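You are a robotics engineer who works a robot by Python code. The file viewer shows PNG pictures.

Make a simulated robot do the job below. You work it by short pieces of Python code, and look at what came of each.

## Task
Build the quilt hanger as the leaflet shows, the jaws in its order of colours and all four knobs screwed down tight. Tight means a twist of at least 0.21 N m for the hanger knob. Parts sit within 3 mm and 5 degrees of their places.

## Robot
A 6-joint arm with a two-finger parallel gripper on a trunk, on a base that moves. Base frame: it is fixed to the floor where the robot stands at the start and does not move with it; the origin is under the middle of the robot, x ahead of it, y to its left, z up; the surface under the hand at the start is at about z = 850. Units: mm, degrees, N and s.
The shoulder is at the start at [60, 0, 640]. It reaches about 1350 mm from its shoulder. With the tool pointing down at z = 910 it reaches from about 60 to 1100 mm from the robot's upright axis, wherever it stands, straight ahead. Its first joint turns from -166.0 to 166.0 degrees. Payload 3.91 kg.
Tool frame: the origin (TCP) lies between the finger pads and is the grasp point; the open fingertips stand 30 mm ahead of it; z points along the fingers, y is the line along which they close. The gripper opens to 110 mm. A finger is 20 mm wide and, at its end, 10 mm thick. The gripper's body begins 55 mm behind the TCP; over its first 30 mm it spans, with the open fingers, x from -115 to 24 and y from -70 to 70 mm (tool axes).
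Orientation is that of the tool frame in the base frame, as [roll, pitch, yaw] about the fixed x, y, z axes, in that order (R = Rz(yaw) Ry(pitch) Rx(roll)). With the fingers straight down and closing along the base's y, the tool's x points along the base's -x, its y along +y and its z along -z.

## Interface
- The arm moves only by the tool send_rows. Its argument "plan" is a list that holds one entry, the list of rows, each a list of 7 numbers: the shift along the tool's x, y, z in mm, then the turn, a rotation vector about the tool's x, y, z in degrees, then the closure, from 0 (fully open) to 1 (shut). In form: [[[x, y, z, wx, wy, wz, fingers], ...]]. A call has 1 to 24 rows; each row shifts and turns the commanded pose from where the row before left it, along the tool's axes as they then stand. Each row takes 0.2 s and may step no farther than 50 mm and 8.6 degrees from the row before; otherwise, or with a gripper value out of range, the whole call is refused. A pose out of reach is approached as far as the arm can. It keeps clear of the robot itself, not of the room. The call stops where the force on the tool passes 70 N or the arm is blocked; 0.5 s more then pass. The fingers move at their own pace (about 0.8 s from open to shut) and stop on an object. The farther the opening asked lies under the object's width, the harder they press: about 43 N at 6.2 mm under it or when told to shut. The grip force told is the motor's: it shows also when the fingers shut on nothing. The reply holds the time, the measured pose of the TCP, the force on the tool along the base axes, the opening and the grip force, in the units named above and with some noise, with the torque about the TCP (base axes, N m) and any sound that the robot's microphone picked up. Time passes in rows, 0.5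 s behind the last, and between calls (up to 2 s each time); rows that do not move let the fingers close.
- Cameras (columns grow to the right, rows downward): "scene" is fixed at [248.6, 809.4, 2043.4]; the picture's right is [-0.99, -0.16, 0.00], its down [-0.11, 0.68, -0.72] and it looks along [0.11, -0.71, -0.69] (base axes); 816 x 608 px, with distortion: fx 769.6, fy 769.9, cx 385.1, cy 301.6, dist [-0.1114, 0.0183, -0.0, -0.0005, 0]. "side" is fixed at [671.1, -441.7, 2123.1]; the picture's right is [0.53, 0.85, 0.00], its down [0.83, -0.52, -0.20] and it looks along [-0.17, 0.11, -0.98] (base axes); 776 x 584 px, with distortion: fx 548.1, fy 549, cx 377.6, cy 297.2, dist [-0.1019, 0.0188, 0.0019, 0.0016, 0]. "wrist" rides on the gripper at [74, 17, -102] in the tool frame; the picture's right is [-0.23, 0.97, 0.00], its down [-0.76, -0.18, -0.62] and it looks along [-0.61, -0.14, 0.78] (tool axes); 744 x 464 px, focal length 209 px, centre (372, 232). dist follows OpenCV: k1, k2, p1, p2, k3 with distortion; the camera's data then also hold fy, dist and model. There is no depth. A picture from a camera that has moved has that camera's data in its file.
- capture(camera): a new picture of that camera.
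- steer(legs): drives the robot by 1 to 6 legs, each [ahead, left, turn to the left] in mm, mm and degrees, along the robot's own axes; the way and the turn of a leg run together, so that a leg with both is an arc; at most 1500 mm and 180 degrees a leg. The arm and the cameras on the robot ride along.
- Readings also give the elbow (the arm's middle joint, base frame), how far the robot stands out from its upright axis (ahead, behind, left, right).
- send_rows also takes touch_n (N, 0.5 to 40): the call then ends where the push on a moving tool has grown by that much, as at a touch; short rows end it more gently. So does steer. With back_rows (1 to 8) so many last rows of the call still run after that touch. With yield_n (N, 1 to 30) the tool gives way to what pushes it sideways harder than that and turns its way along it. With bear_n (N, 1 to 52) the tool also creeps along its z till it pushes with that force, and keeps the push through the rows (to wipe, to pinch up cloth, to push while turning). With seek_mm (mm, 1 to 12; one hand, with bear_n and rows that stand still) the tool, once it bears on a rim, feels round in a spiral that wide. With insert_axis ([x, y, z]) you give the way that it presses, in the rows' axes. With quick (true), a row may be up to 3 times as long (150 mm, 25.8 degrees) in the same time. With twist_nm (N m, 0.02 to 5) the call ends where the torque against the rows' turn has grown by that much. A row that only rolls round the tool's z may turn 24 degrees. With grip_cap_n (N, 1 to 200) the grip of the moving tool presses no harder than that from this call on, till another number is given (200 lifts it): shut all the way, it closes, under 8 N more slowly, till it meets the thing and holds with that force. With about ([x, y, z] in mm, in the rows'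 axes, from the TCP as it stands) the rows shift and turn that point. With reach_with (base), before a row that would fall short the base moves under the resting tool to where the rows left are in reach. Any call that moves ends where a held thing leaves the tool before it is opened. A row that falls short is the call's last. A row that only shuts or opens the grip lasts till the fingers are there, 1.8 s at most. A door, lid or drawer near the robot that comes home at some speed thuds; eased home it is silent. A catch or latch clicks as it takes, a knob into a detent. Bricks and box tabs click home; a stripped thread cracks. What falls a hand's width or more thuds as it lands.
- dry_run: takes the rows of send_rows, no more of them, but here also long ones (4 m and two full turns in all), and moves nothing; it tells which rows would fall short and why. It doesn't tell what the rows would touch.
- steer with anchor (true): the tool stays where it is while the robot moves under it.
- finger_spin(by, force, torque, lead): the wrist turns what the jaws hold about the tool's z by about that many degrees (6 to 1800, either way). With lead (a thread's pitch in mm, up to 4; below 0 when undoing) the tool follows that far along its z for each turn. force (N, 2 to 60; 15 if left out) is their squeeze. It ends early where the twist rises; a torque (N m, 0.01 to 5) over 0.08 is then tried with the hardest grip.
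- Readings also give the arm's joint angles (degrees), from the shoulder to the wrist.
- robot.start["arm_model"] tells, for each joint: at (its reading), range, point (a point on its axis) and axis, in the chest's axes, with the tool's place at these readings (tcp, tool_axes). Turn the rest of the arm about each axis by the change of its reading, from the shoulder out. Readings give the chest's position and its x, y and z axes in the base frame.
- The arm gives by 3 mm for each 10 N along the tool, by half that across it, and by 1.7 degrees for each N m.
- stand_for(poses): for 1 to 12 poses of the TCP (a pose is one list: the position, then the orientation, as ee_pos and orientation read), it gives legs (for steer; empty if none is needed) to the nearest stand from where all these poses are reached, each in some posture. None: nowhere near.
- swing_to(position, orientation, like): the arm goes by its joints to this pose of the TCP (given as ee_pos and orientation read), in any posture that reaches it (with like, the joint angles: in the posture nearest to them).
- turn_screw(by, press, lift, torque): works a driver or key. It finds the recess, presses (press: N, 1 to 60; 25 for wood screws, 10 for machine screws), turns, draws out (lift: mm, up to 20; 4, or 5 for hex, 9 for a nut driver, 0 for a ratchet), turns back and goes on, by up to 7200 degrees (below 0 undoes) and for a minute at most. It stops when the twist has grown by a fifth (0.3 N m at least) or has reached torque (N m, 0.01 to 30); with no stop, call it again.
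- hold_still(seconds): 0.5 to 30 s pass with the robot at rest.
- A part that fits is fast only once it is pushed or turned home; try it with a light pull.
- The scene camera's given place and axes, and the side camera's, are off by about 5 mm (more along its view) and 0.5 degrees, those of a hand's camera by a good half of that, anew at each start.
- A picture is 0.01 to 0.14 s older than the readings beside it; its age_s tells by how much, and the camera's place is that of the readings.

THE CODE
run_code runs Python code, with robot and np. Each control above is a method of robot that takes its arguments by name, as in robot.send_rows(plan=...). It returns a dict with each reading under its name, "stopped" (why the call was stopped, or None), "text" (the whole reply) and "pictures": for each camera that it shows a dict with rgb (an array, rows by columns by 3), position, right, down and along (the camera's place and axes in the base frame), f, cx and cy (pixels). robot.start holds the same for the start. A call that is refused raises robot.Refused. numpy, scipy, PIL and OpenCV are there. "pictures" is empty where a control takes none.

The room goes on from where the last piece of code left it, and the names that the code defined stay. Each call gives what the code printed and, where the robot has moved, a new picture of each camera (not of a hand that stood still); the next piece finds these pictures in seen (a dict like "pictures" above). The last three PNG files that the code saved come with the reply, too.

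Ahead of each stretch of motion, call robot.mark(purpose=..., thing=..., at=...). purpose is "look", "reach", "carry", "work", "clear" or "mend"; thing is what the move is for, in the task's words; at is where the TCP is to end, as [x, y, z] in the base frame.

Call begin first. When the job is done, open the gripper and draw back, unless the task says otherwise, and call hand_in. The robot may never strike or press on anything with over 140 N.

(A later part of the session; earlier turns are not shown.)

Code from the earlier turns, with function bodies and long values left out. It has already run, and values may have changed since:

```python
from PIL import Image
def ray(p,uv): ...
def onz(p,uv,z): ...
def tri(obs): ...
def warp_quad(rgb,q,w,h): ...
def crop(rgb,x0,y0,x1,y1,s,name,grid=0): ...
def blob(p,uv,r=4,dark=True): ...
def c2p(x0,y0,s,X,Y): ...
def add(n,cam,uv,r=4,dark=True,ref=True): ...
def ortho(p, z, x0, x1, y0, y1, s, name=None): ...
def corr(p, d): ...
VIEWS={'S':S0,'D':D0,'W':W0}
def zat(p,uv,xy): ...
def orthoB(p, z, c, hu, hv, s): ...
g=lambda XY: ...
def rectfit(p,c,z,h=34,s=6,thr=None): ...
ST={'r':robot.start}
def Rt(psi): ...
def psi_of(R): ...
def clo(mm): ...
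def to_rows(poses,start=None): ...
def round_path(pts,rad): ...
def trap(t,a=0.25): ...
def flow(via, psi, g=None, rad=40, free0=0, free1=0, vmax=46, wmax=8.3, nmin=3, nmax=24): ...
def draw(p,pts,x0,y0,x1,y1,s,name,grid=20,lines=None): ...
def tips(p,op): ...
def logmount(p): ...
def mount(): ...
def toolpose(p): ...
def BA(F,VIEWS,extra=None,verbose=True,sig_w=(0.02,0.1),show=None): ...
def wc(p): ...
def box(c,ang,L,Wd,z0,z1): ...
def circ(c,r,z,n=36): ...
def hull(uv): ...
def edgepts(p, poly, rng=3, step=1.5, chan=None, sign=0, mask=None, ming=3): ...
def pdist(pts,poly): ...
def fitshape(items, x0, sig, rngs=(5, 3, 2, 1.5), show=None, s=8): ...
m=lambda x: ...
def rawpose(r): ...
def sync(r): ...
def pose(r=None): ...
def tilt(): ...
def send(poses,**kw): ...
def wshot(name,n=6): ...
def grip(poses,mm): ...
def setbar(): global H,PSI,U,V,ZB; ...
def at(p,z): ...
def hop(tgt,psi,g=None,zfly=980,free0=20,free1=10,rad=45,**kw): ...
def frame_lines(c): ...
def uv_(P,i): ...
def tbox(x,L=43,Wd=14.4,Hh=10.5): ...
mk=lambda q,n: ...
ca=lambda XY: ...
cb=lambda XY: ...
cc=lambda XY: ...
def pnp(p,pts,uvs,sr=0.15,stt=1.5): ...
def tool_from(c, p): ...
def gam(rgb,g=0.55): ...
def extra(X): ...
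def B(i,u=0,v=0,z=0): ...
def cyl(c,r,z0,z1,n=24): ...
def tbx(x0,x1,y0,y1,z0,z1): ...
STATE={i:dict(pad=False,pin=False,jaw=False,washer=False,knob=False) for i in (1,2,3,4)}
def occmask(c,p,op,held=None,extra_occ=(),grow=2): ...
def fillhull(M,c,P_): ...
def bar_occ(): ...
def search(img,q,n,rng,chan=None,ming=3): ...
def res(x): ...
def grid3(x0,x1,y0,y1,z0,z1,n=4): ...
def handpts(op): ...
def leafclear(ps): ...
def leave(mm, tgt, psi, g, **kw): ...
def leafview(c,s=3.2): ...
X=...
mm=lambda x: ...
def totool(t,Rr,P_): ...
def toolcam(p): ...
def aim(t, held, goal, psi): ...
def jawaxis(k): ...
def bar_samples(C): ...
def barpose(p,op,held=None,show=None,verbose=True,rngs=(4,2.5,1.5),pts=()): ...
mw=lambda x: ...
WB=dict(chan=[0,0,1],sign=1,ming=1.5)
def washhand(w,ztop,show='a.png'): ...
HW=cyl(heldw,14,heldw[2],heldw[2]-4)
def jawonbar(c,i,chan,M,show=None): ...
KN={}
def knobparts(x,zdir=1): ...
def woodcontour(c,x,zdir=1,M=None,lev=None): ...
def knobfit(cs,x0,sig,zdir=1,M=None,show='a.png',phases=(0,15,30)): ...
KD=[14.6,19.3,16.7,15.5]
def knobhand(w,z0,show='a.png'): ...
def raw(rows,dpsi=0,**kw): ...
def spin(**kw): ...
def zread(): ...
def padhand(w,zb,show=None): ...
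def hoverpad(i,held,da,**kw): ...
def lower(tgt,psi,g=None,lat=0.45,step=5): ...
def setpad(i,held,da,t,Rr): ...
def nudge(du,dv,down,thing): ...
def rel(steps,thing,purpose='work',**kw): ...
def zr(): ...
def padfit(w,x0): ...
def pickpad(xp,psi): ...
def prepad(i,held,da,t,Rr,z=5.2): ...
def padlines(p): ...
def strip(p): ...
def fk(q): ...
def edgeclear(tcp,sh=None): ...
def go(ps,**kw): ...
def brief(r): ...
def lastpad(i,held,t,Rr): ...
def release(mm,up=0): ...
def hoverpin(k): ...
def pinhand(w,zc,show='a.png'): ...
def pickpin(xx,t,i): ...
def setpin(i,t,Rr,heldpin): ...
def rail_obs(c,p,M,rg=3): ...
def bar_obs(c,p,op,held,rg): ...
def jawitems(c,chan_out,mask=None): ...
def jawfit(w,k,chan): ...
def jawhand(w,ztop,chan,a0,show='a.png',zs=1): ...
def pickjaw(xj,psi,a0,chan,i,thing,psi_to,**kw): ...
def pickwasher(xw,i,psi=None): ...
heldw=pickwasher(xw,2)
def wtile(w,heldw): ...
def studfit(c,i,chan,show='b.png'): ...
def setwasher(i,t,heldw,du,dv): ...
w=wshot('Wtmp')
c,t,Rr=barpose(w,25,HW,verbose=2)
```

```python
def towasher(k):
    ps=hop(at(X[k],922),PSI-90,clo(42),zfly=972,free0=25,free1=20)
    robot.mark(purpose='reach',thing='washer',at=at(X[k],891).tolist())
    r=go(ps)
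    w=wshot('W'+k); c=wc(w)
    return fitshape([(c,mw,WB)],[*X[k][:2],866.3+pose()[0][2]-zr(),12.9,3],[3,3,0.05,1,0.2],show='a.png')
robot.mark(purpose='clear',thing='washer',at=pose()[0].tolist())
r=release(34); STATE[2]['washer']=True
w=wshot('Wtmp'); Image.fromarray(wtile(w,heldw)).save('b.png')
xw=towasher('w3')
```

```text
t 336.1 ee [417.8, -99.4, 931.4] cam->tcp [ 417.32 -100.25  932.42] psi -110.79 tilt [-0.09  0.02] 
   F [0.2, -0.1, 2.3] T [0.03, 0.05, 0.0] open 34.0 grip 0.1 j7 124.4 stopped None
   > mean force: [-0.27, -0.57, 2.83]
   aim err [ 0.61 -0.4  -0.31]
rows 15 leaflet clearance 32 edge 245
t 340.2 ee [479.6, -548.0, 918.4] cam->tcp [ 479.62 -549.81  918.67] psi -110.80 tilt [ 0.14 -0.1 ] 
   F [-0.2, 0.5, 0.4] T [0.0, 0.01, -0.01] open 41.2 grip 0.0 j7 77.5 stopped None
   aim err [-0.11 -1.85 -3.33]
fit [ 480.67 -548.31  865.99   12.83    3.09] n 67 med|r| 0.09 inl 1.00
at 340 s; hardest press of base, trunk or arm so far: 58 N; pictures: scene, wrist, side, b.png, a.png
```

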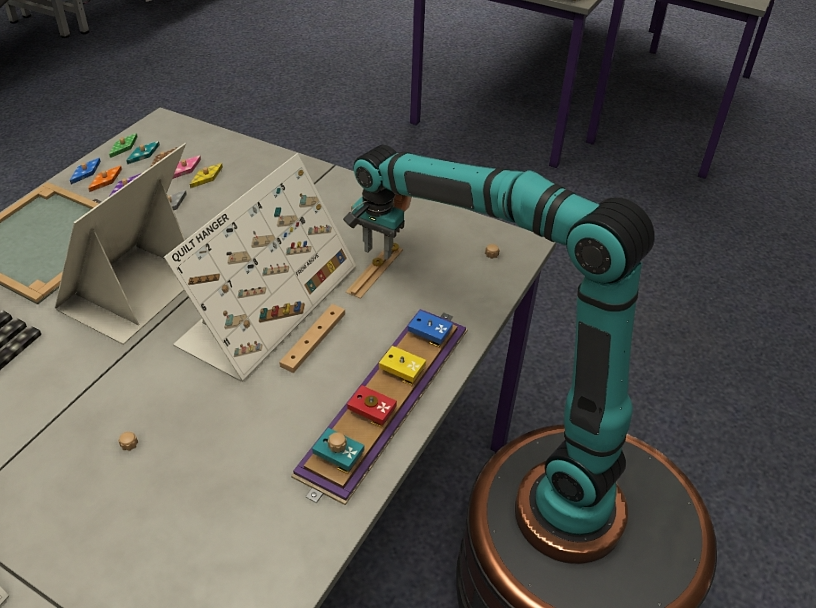

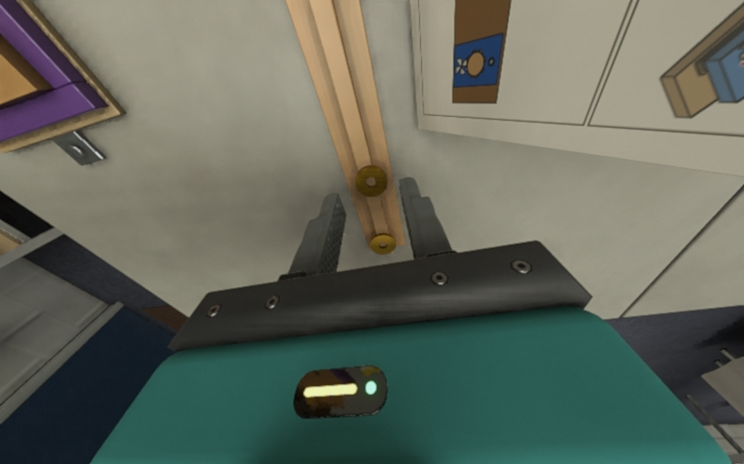

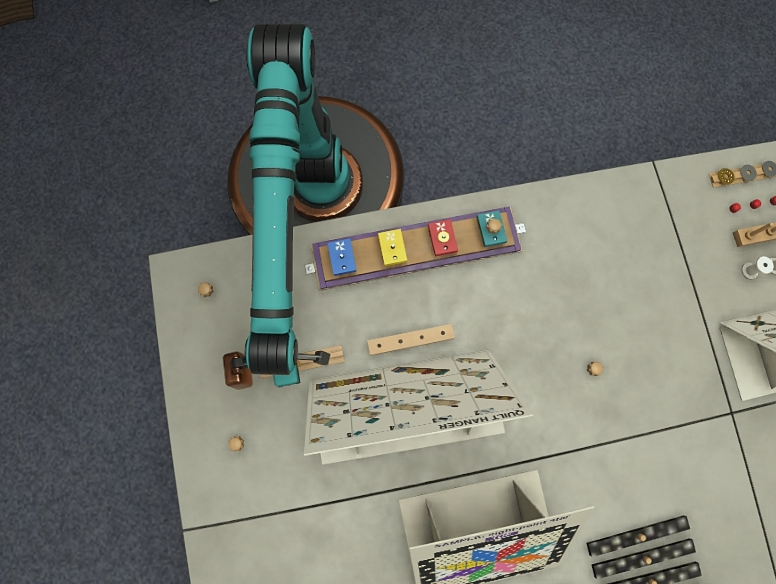

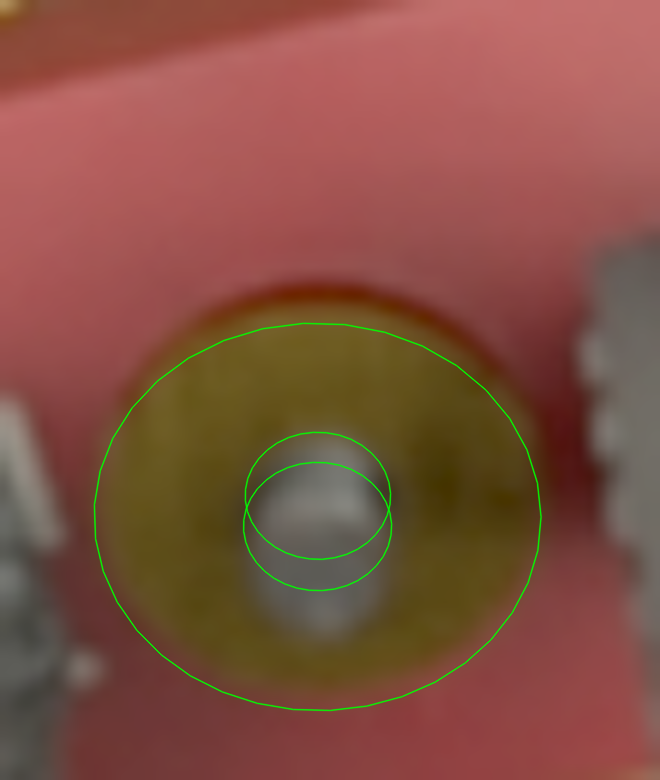

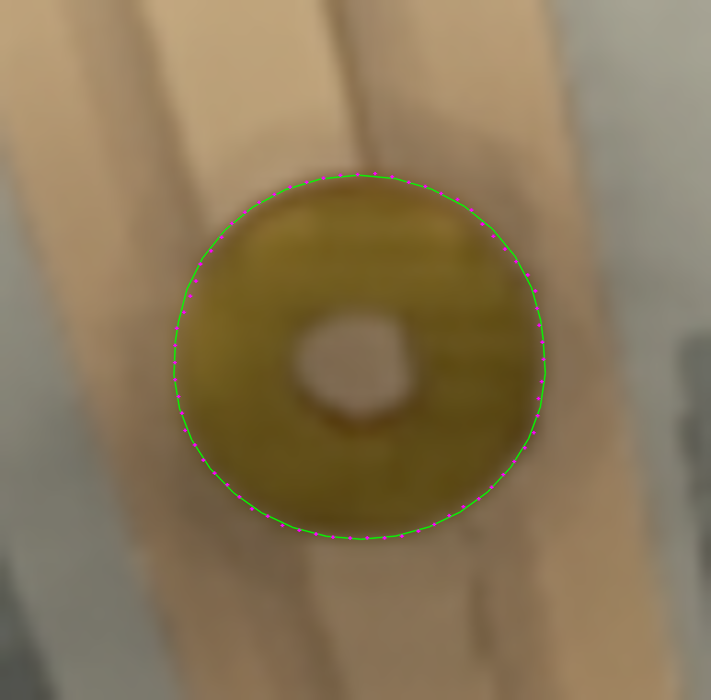

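```python
def studfit(c,i,chan,show='b.png'):
    m=lambda x:np.vstack([circ(B(i,-26+x[0],x[1])[:2],3.1,ZB+38.3),circ(B(i,-26+x[0],x[1])[:2],3.9,ZB+36.5),circ(B(i,-26+x[0]+x[2],x[1]+x[3])[:2],4.55,ZB+28.5)])
    return fitshape([(c,m,dict(chan=chan,sign=1,ming=1.5))],[0,0,0,0],[2,2,0.3,0.3],rngs=(3,2,1.5),show=show)
c2,_,_=barpose(VIEWS['Wws2'],25,HW); print('st2 again',studfit(c2,2,[1,-1,0],None))
def carrywasher(i,heldw,chan):
    psi=PSI-90
    tgt=B(i,-26,-11,56)-Rt(psi)@heldw
    ps=hop(tgt,psi,zfly=975,free0=20,free1=5,rad=40)
    robot.mark(purpose='carry',thing='washer',at=(B(i,-26,0,30)-Rt(psi)@heldw).tolist())
    r=go(ps)
    w=wshot('Wws%d'%i)
    c,t,Rr=barpose(w,25,HW,verbose=2); print(uv_(t+Rr@heldw,i))
    Image.fromarray(np.hstack([wtile(VIEWS['Wwh%d'%i],heldw),wtile(w,heldw)])).save('c.png')
    return c,t,Rr,studfit(c,i,chan)
heldw=pickwasher(xw,3); print(heldw)
c,t,Rr,xs=carrywasher(3,heldw,[0.5,0.5,-1])
```

```text
barpose tcp [ 411.32 -108.72  960.95] vs reading [-1.38  0.82  0.55] psi -110.84 tilt [-0.12  0.23] n 30 med 0.13
fit [-0.29 -1.59  0.04  2.13] n 30 med|r| 0.14 inl 0.90
st2 again [-0.29 -1.59  0.04  2.13]
rows 6 leaflet clearance 16 edge 241
t 342.1 ee [482.1, -547.5, 892.9] cam->tcp [ 480.98 -547.28  893.2 ] psi -110.22 tilt [0.17 0.11] 
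   F [0.8, -0.1, 1.0] T [0.0, -0.02, 0.01] open 25.0 grip 20.3 j7 77.2 stopped None
   > mean force: [-0.25, 0.13, 0.38]
   aim err [0.31 1.03 2.51]
zt 25.949805349960116
fit [-0.11  0.28 25.95 12.75] n 48 med|r| 0.12 inl 0.92
[-0.11  0.28 29.45]
rows 12 leaflet clearance 21 edge 242
t 345.7 ee [368.3, -225.1, 958.5] cam->tcp [ 368.8 -224.3  960.1] psi -110.85 tilt [-0.1  -0.29] 
   F [-0.1, 0.6, -0.8] T [0.0, 0.02, -0.01] open 24.9 grip 20.3 j7 108.8 stopped None
   aim err [-0.29 -0.63 -0.48]
barpose tcp [ 368.25 -224.17  960.73] vs reading [-0.56  0.13  0.63] psi -110.85 tilt [-0.09 -0.27] n 30 med 0.12
     near:0.2 far:0.1 []
[-26.5 -11.8  56.1]
fit [ 0.12 -0.6   0.13  0.01] n 28 med|r| 0.08 inl 1.00
at 346 s; hardest press of base, trunk or arm so far: 58 N; pictures: scene, wrist, side, a.png, c.png, b.png
```

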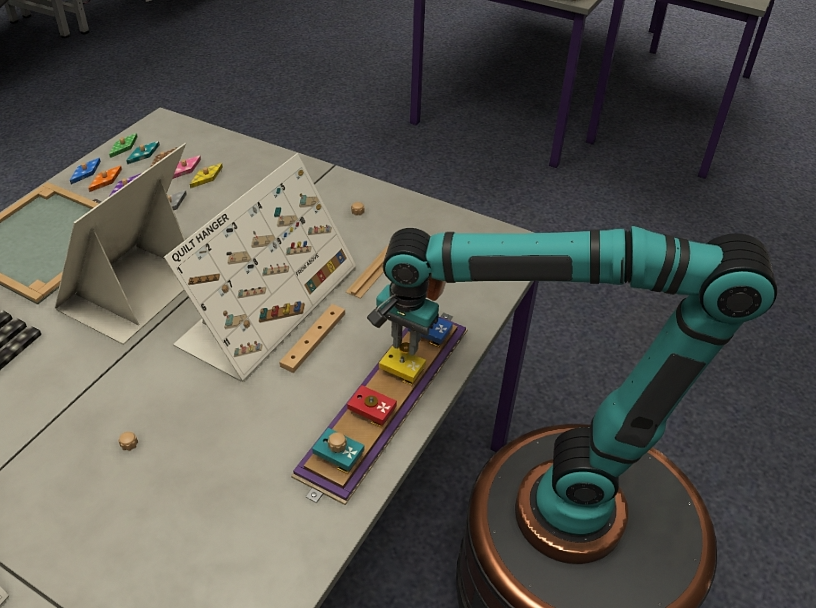

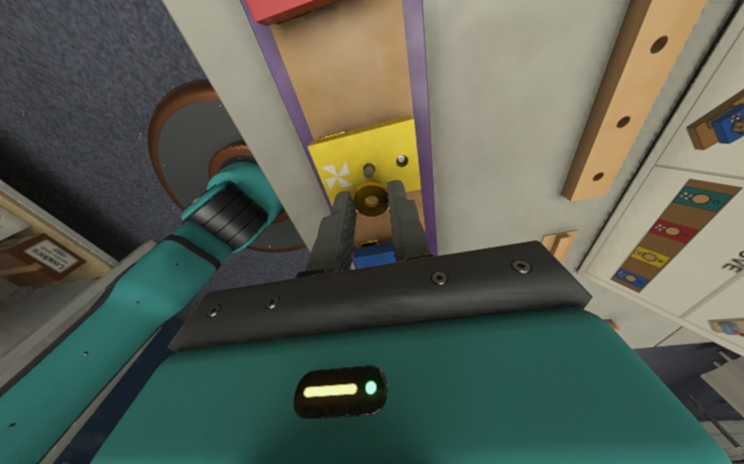

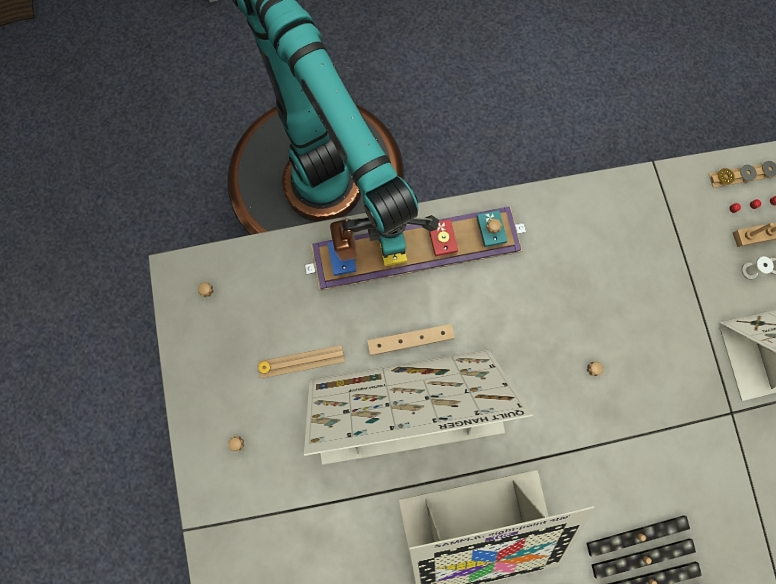

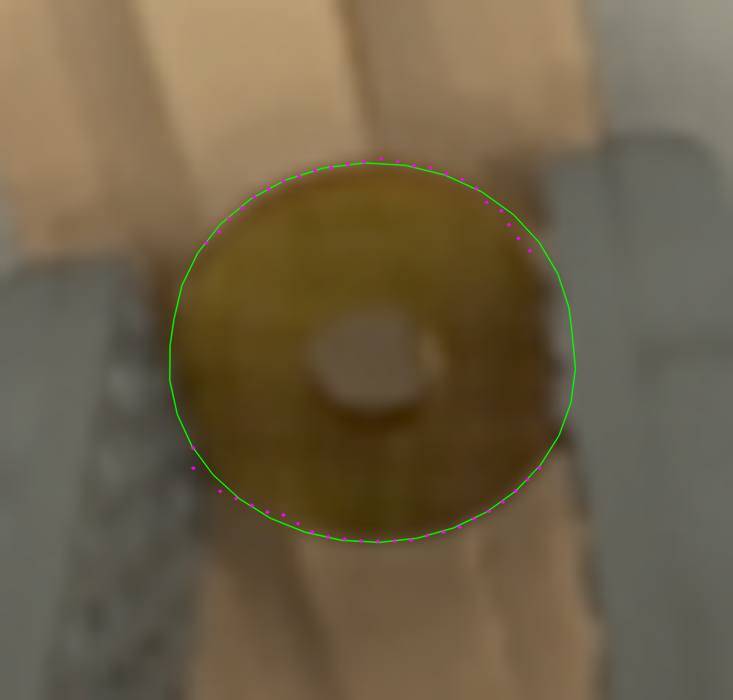

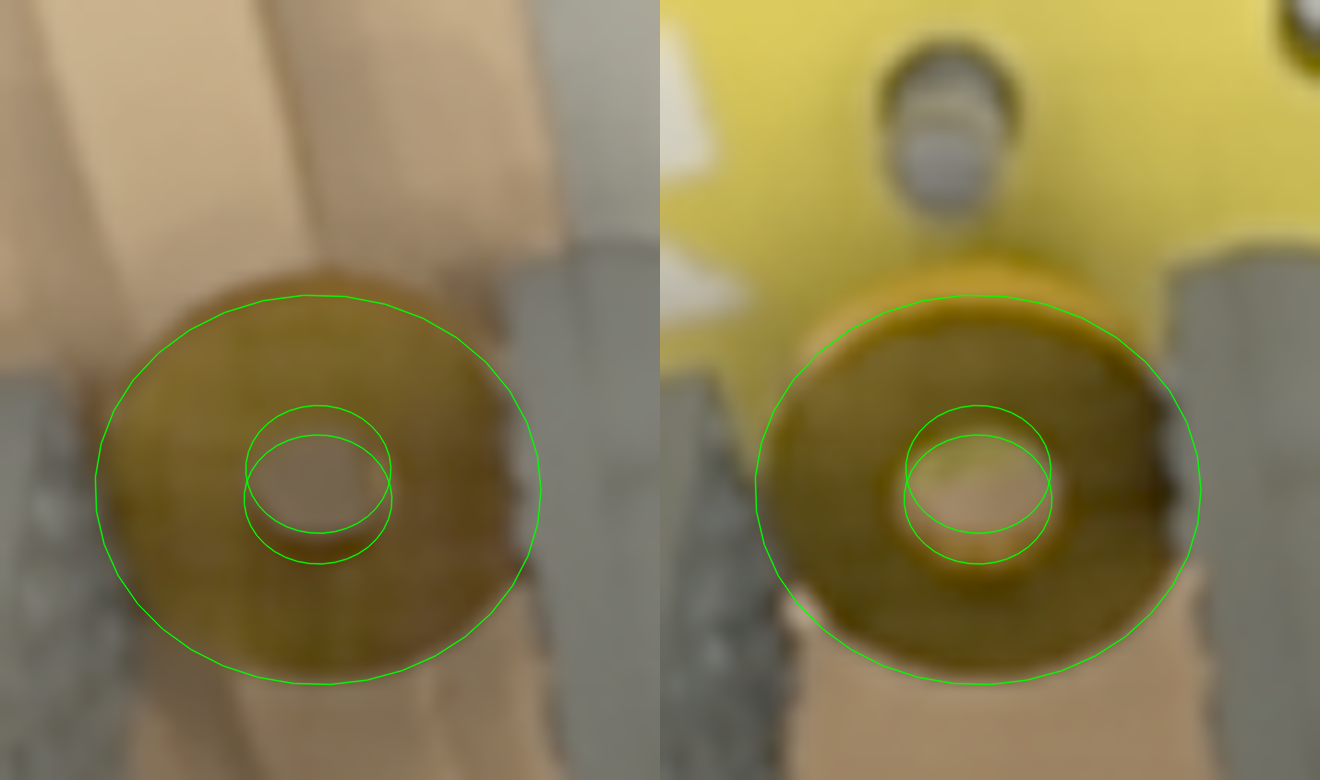

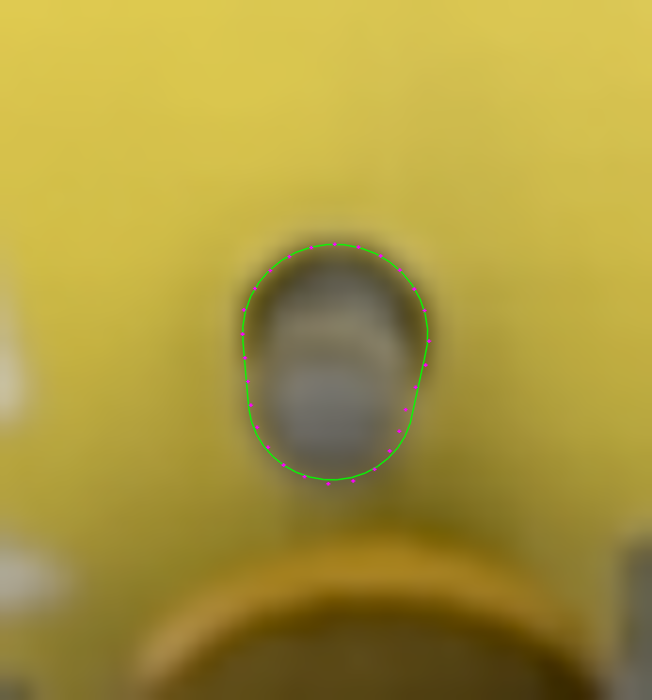

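```python
def setwasher(i,t,heldw,du,dv):
    psi=ST['psi']
    tgt=aim(t,heldw,B(i,-26+du,dv,59.3-heldw[2]),psi)
    ps=lower(tgt,psi,lat=0.45,step=2.3)
    robot.mark(purpose='carry',thing='washer',at=tgt.tolist())
    r=go(ps,touch_n=5)
    w=wshot('Wtmp'); c,t,Rr=barpose(w,25,HW,verbose=2); print(uv_(t+Rr@heldw,i))
    Image.fromarray(wtile(w,heldw)).save('a.png')
    return c,t,Rr
c,t,Rr=setwasher(3,t,heldw,xs[0],xs[1])
```

```text
rows 12 leaflet clearance 231 edge 314
t 348.6 ee [374.0, -211.9, 934.2] cam->tcp [ 374.21 -212.66  933.76] psi -110.91 tilt [-0.22 -0.38] 
   F [1.2, -0.9, 1.4] T [0.03, 0.0, -0.02] open 24.9 grip 21.0 j7 110.5 stopped None
   aim err [ 0.8   1.43 -0.03]
barpose tcp [ 372.67 -211.74  934.59] vs reading [-1.54  0.92  0.83] psi -110.90 tilt [-0.21 -0.37] n 33 med 0.12
     near:0.2 far:0.1 []
[-26.6   1.4  30. ]
at 349 s; hardest press of base, trunk or arm so far: 58 N; pictures: scene, wrist, side, a.png
```

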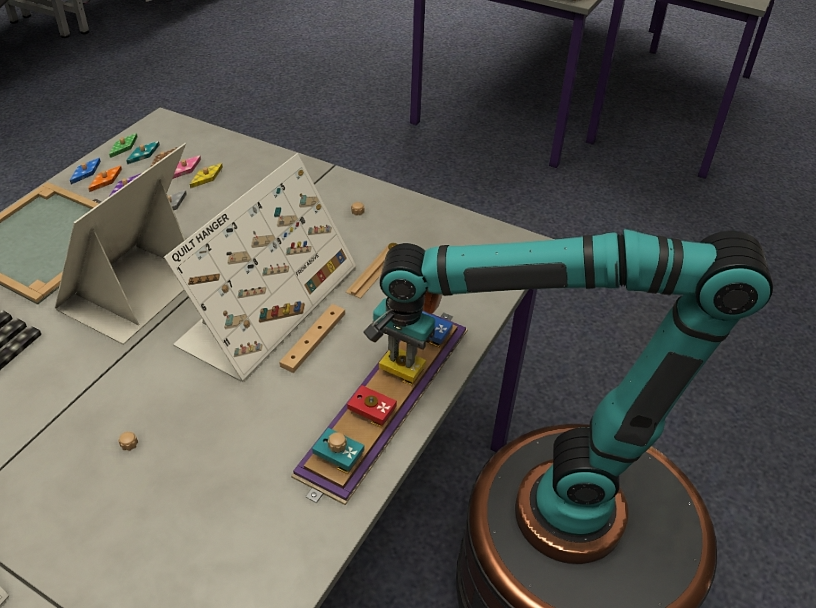

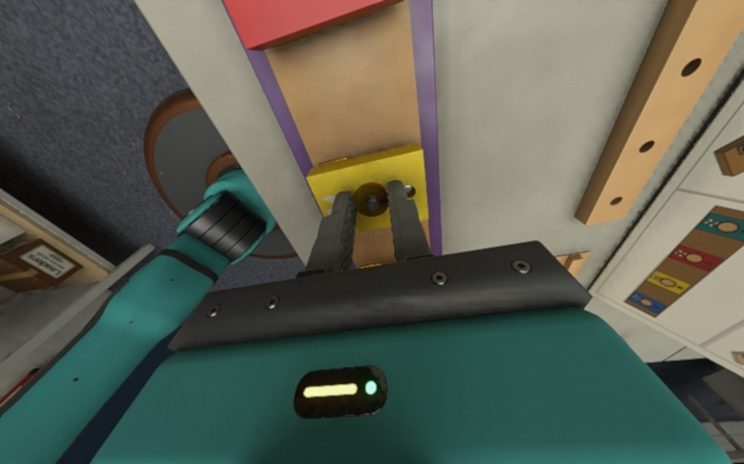

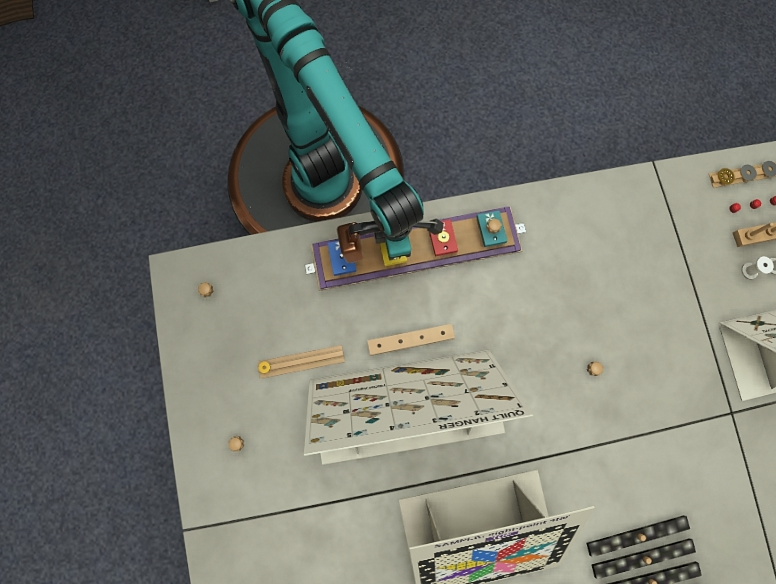

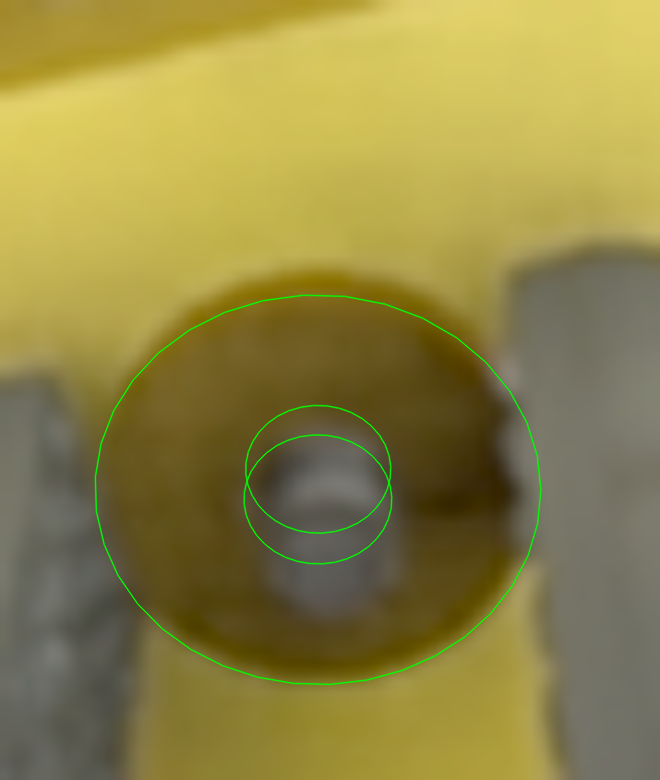

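```python
robot.mark(purpose='clear',thing='washer',at=pose()[0].tolist())
r=release(34); STATE[3]['washer']=True
w=wshot('Wtmp'); Image.fromarray(wtile(w,heldw)).save('b.png')
xw=towasher('w4')
```

```text
t 349.2 ee [373.9, -212.3, 932.9] cam->tcp [ 373.93 -213.58  933.17] psi -110.74 tilt [-0.22 -0.24] 
   F [-0.3, 0.2, 0.7] T [-0.01, 0.01, 0.03] open 33.8 grip 0.1 j7 110.5 stopped None
   > mean force: [0.08, -0.21, 0.75]
   aim err [-0.28 -0.92 -0.59]
rows 14 leaflet clearance 75 edge 241
t 352.9 ee [453.6, -609.5, 919.6] cam->tcp [ 452.25 -611.27  920.53] psi -110.62 tilt [0.33 0.4 ] 
   F [-0.7, 0.4, -0.2] T [-0.02, 0.0, 0.01] open 41.8 grip 0.1 j7 71.5 stopped None
   aim err [ 0.42 -1.16 -1.47]
fit [ 452.44 -611.63  866.32   12.87    3.17] n 67 med|r| 0.11 inl 0.99
at 353 s; hardest press of base, trunk or arm so far: 58 N; pictures: scene, wrist, side, b.png, a.png
```

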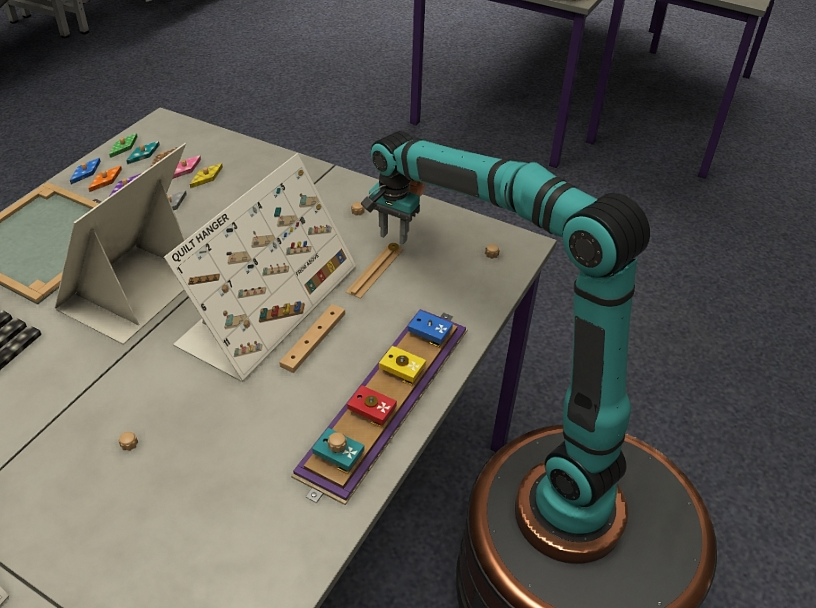

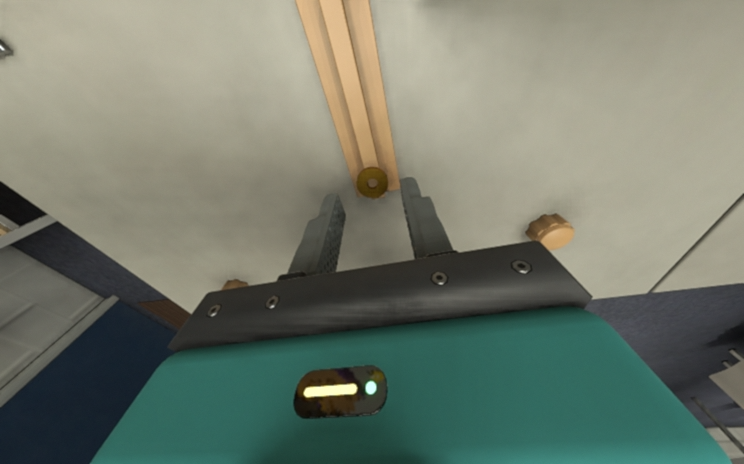

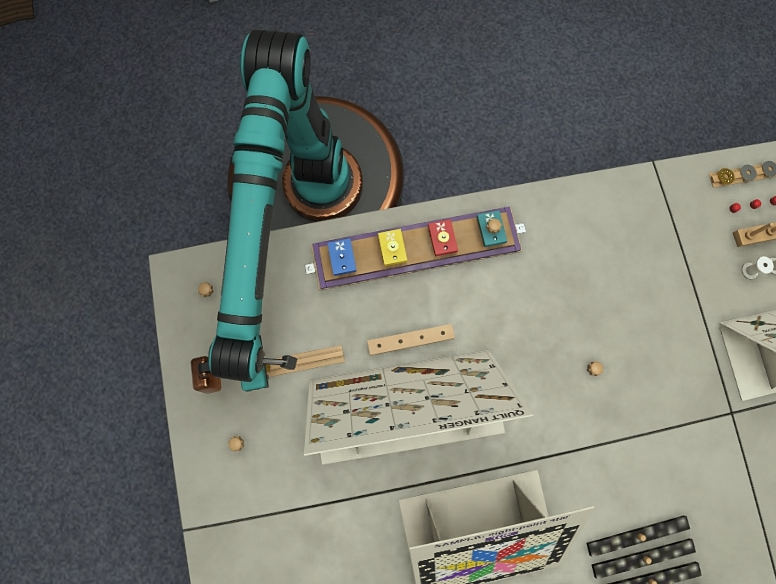

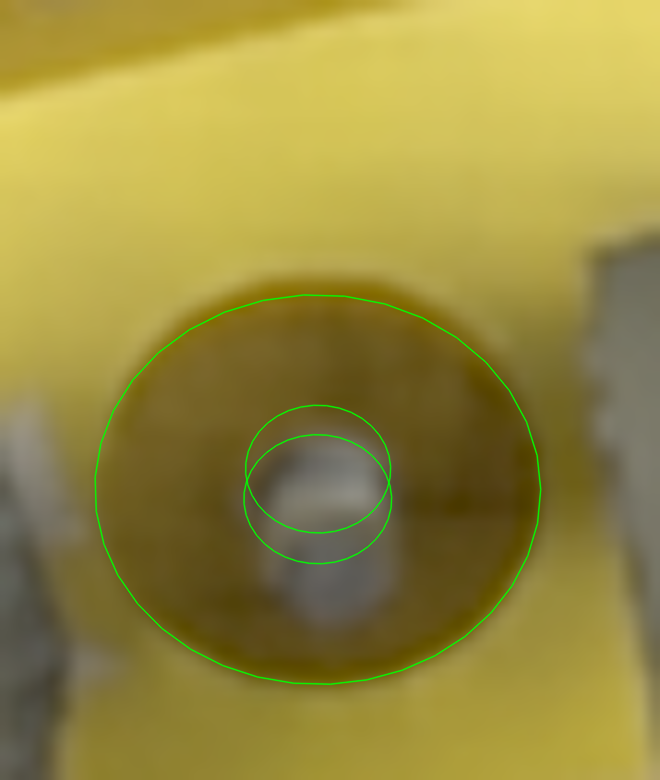

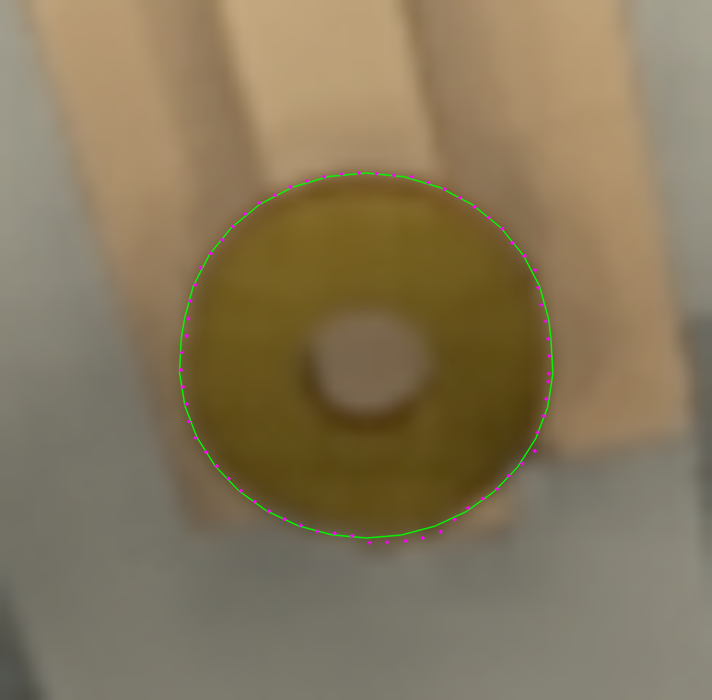

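```python
heldw=pickwasher(xw,4); print(heldw)
c,t,Rr,xs=carrywasher(4,heldw,[-1,0,1])
```

```text
rows 6 leaflet clearance 58 edge 237
t 355.1 ee [454.1, -609.3, 890.1] cam->tcp [ 451.71 -609.29  892.41] psi -110.64 tilt [-0.03 -0.03] 
   F [0.0, 0.3, 0.2] T [0.02, -0.03, 0.01] open 25.1 grip 20.7 j7 71.5 stopped None
   > mean force: [-0.14, -0.02, 0.13]
   aim err [-0.73  2.34  1.39]
zt 25.0519454535347
fit [-1.18 -0.07 25.05 12.99] n 49 med|r| 0.19 inl 0.92
[-1.18 -0.07 28.55]
rows 12 leaflet clearance 64 edge 238
t 358.7 ee [329.2, -336.6, 956.6] cam->tcp [ 328.2  -336.29  958.19] psi -110.64 tilt [ 0.14 -0.08] 
   F [-0.4, -1.1, 0.7] T [0.01, 0.0, 0.0] open 25.1 grip 20.9 j7 91.6 stopped None
   aim err [ 0.53 -1.14 -1.49]
barpose tcp [ 326.77 -335.4   958.39] vs reading [-1.43  0.89  0.2 ] psi -110.64 tilt [ 0.15 -0.07] n 30 med 0.07
     near:0.1 far:0.0 []
[-26.8 -11.5  54.7]
fit [ 0.02 -0.25  0.    0.41] n 29 med|r| 0.12 inl 1.00
at 359 s; hardest press of base, trunk or arm so far: 58 N; pictures: scene, wrist, side, a.png, c.png, b.png
```

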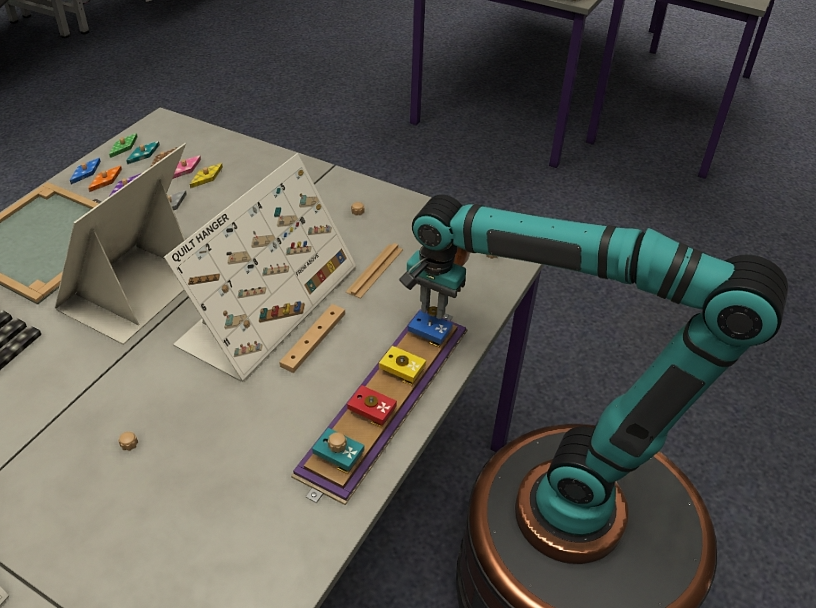

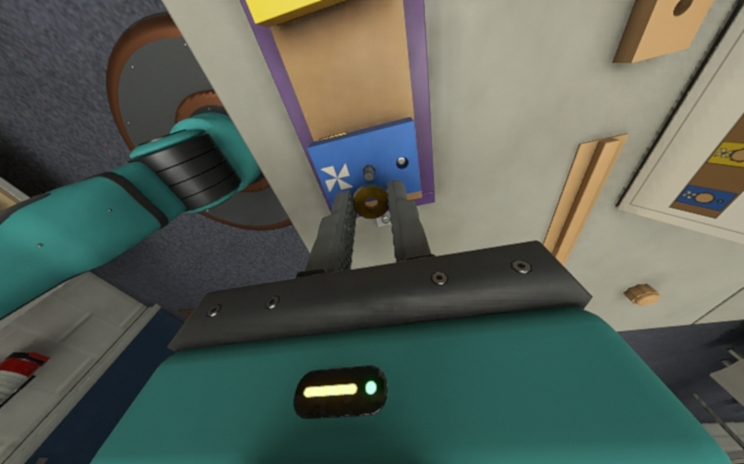

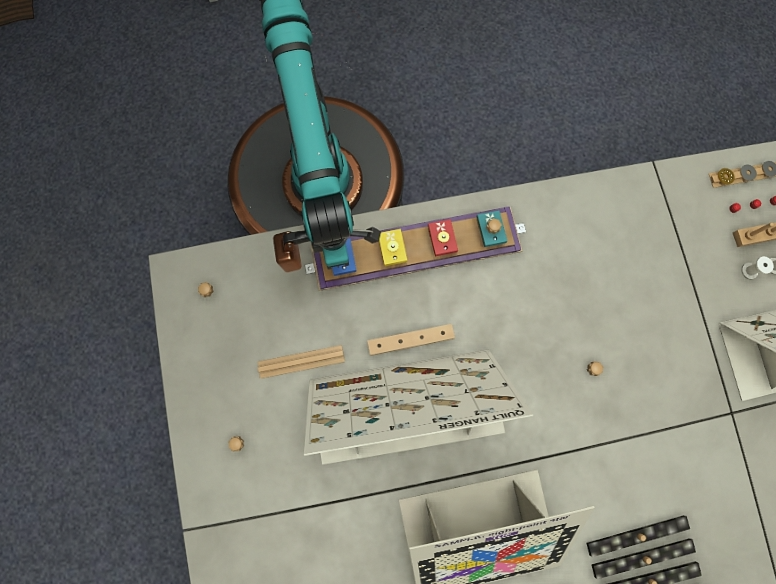

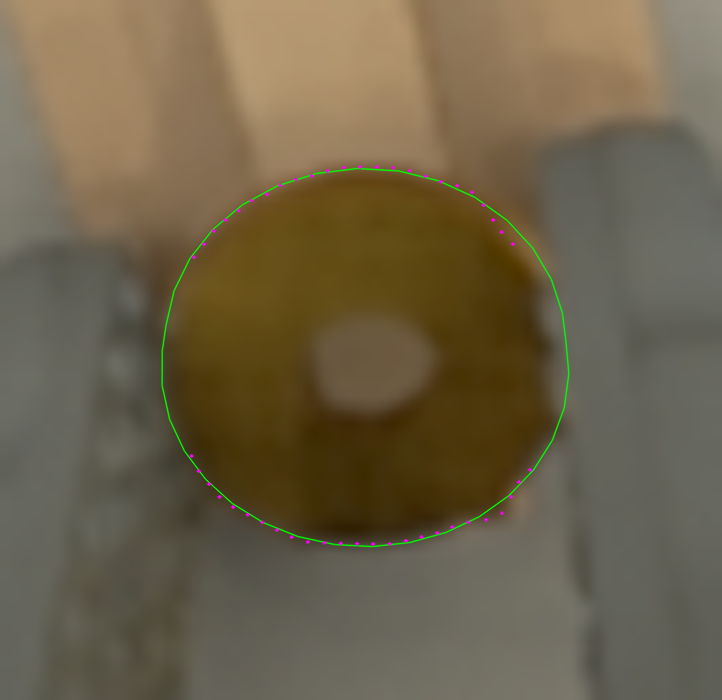

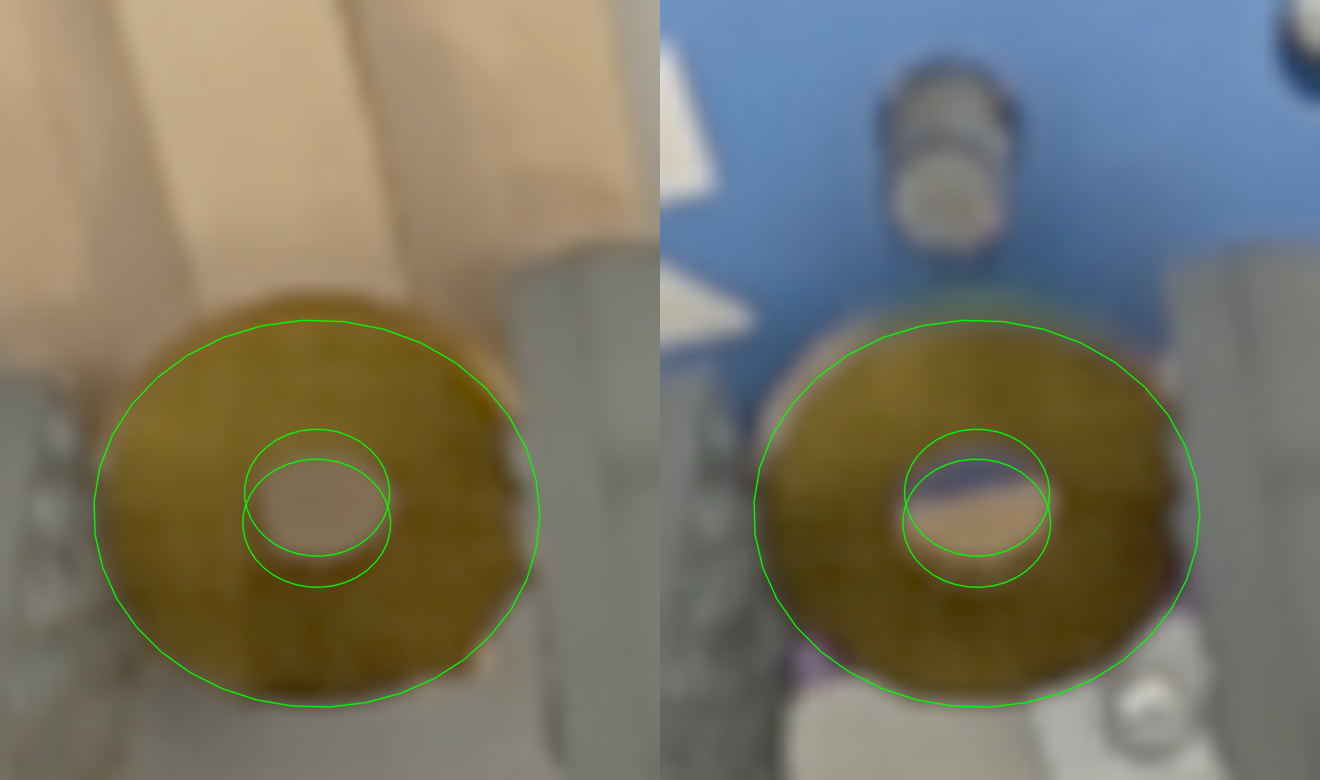

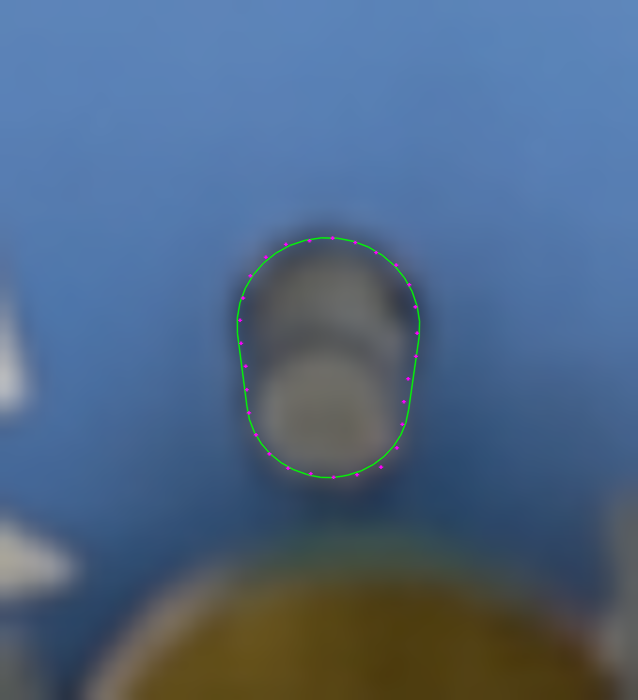

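```python
c,t,Rr=setwasher(4,t,heldw,xs[0]+0.35,xs[1]-0.3)
print(KN,KD)
```

```text
rows 11 leaflet clearance 227 edge 320
t 361.3 ee [331.8, -326.5, 932.7] cam->tcp [ 333.15 -327.05  934.72] psi -110.60 tilt [ 0.01 -0.09] 
   F [0.3, 0.3, 0.6] T [-0.01, 0.0, 0.04] open 25.1 grip 20.8 j7 93.2 stopped None
   aim err [ 0.02 -0.65  0.5 ]
barpose tcp [ 331.42 -325.95  934.85] vs reading [-1.73  1.1   0.13] psi -110.60 tilt [ 0.01 -0.08] n 32 med 0.05
     near:0.0 far:0.0 []
[-25.7  -1.   31.2]
{'k1': array([858.06,  38.06, 869.5 ]), 'k2': array([820.74, 156.72, 870.49]), 'k3': array([ 566.96, -751.8 ,  870.06]), 'k4': array([ 216.76, -641.49,  870.01])} [14.6, 19.3, 16.7, 15.5]
at 361 s; hardest press of base, trunk or arm so far: 58 N; pictures: scene, wrist, side, a.png
```

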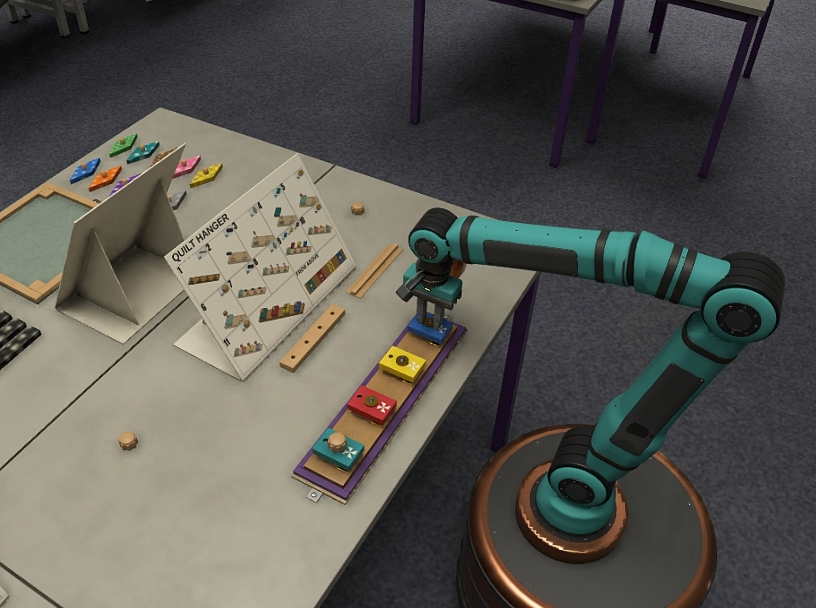

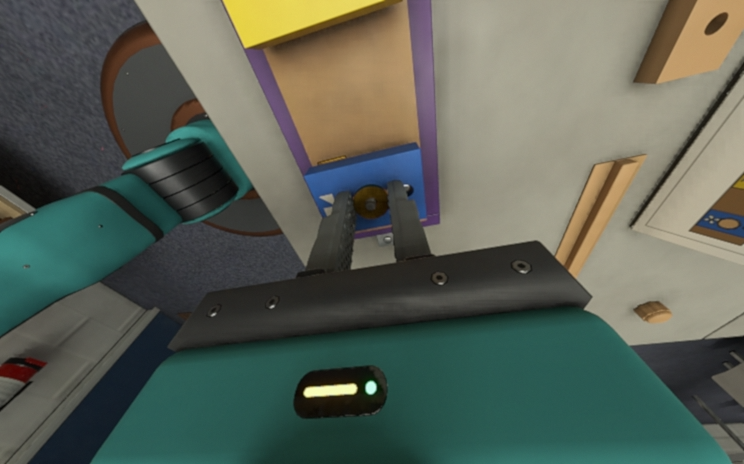

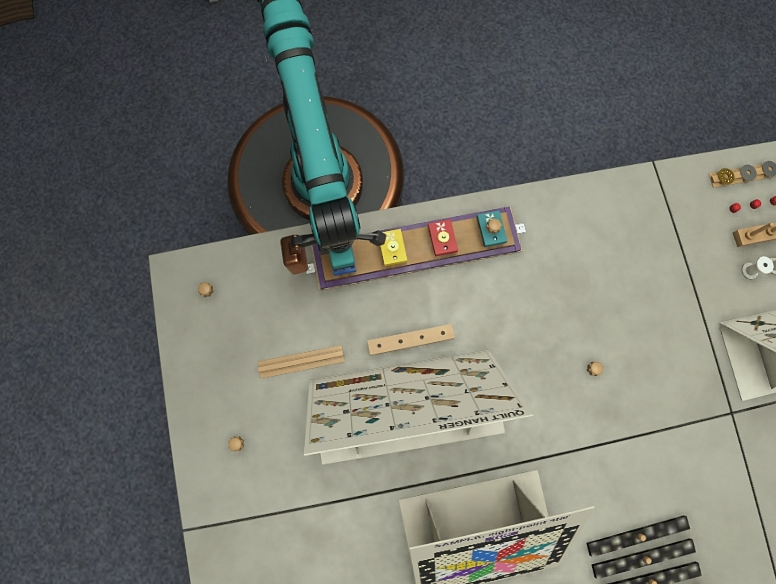

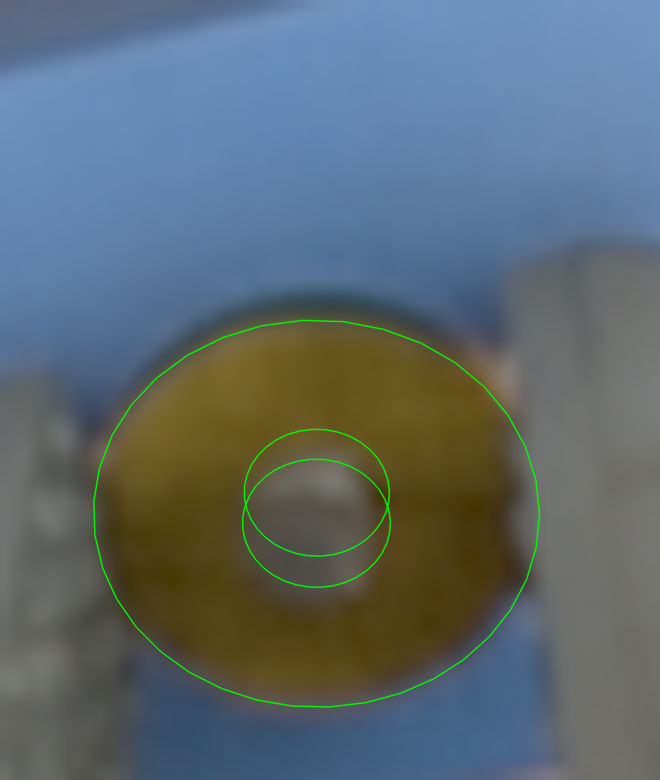

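```python
robot.mark(purpose='clear',thing='washer',at=pose()[0].tolist())
r=release(34); STATE[4]['washer']=True
w=wshot('Wtmp'); Image.fromarray(wtile(w,heldw)).save('b.png')
def toknob(k,psi,ph,zfly=972,**kw):
    ps=hop(at(KN[k],928),psi,clo(52),zfly=zfly,**{**dict(free0=25,free1=15),**kw})
    robot.mark(purpose='reach',thing='hanger knob',at=at(KN[k],884.8).tolist())
    r=go(ps); assert r['stopped'] is None
    w=wshot('W'+k)
    return knobfit([wc(w)],[*KN[k][:2],851+pose()[0][2]-zr(),ph,*KD],[3,3,0.05,60,.2,.3,.2,.3])
xk=toknob('k4',-66,1.5)
```

```text
t 361.8 ee [331.8, -326.8, 932.8] cam->tcp [ 333.13 -327.25  934.86] psi -110.60 tilt [ 0.01 -0.03] 
   F [0.3, 0.4, -0.4] T [-0.04, 0.0, 0.02] open 33.8 grip 0.0 j7 93.2 stopped None
   > mean force: [-0.16, -0.13, -0.18]
   aim err [-0.02 -0.2   0.14]
rows 12 leaflet clearance 230 edge 285
t 365.4 ee [218.1, -640.4, 925.9] cam->tcp [ 218.05 -639.49  927.8 ] psi -66.00 tilt [ 0.01 -0.07] 
   F [0.6, -0.1, 0.2] T [-0.01, 0.01, 0.01] open 51.8 grip 0.1 j7 6.7 stopped None
   aim err [ 1.28  2.   -0.2 ]
knob [ 216.05 -640.61  851.5     1.04   14.64   19.1    16.9    15.56] med 0.17
at 365 s; hardest press of base, trunk or arm so far: 58 N; pictures: scene, wrist, side, b.png, a.png
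```

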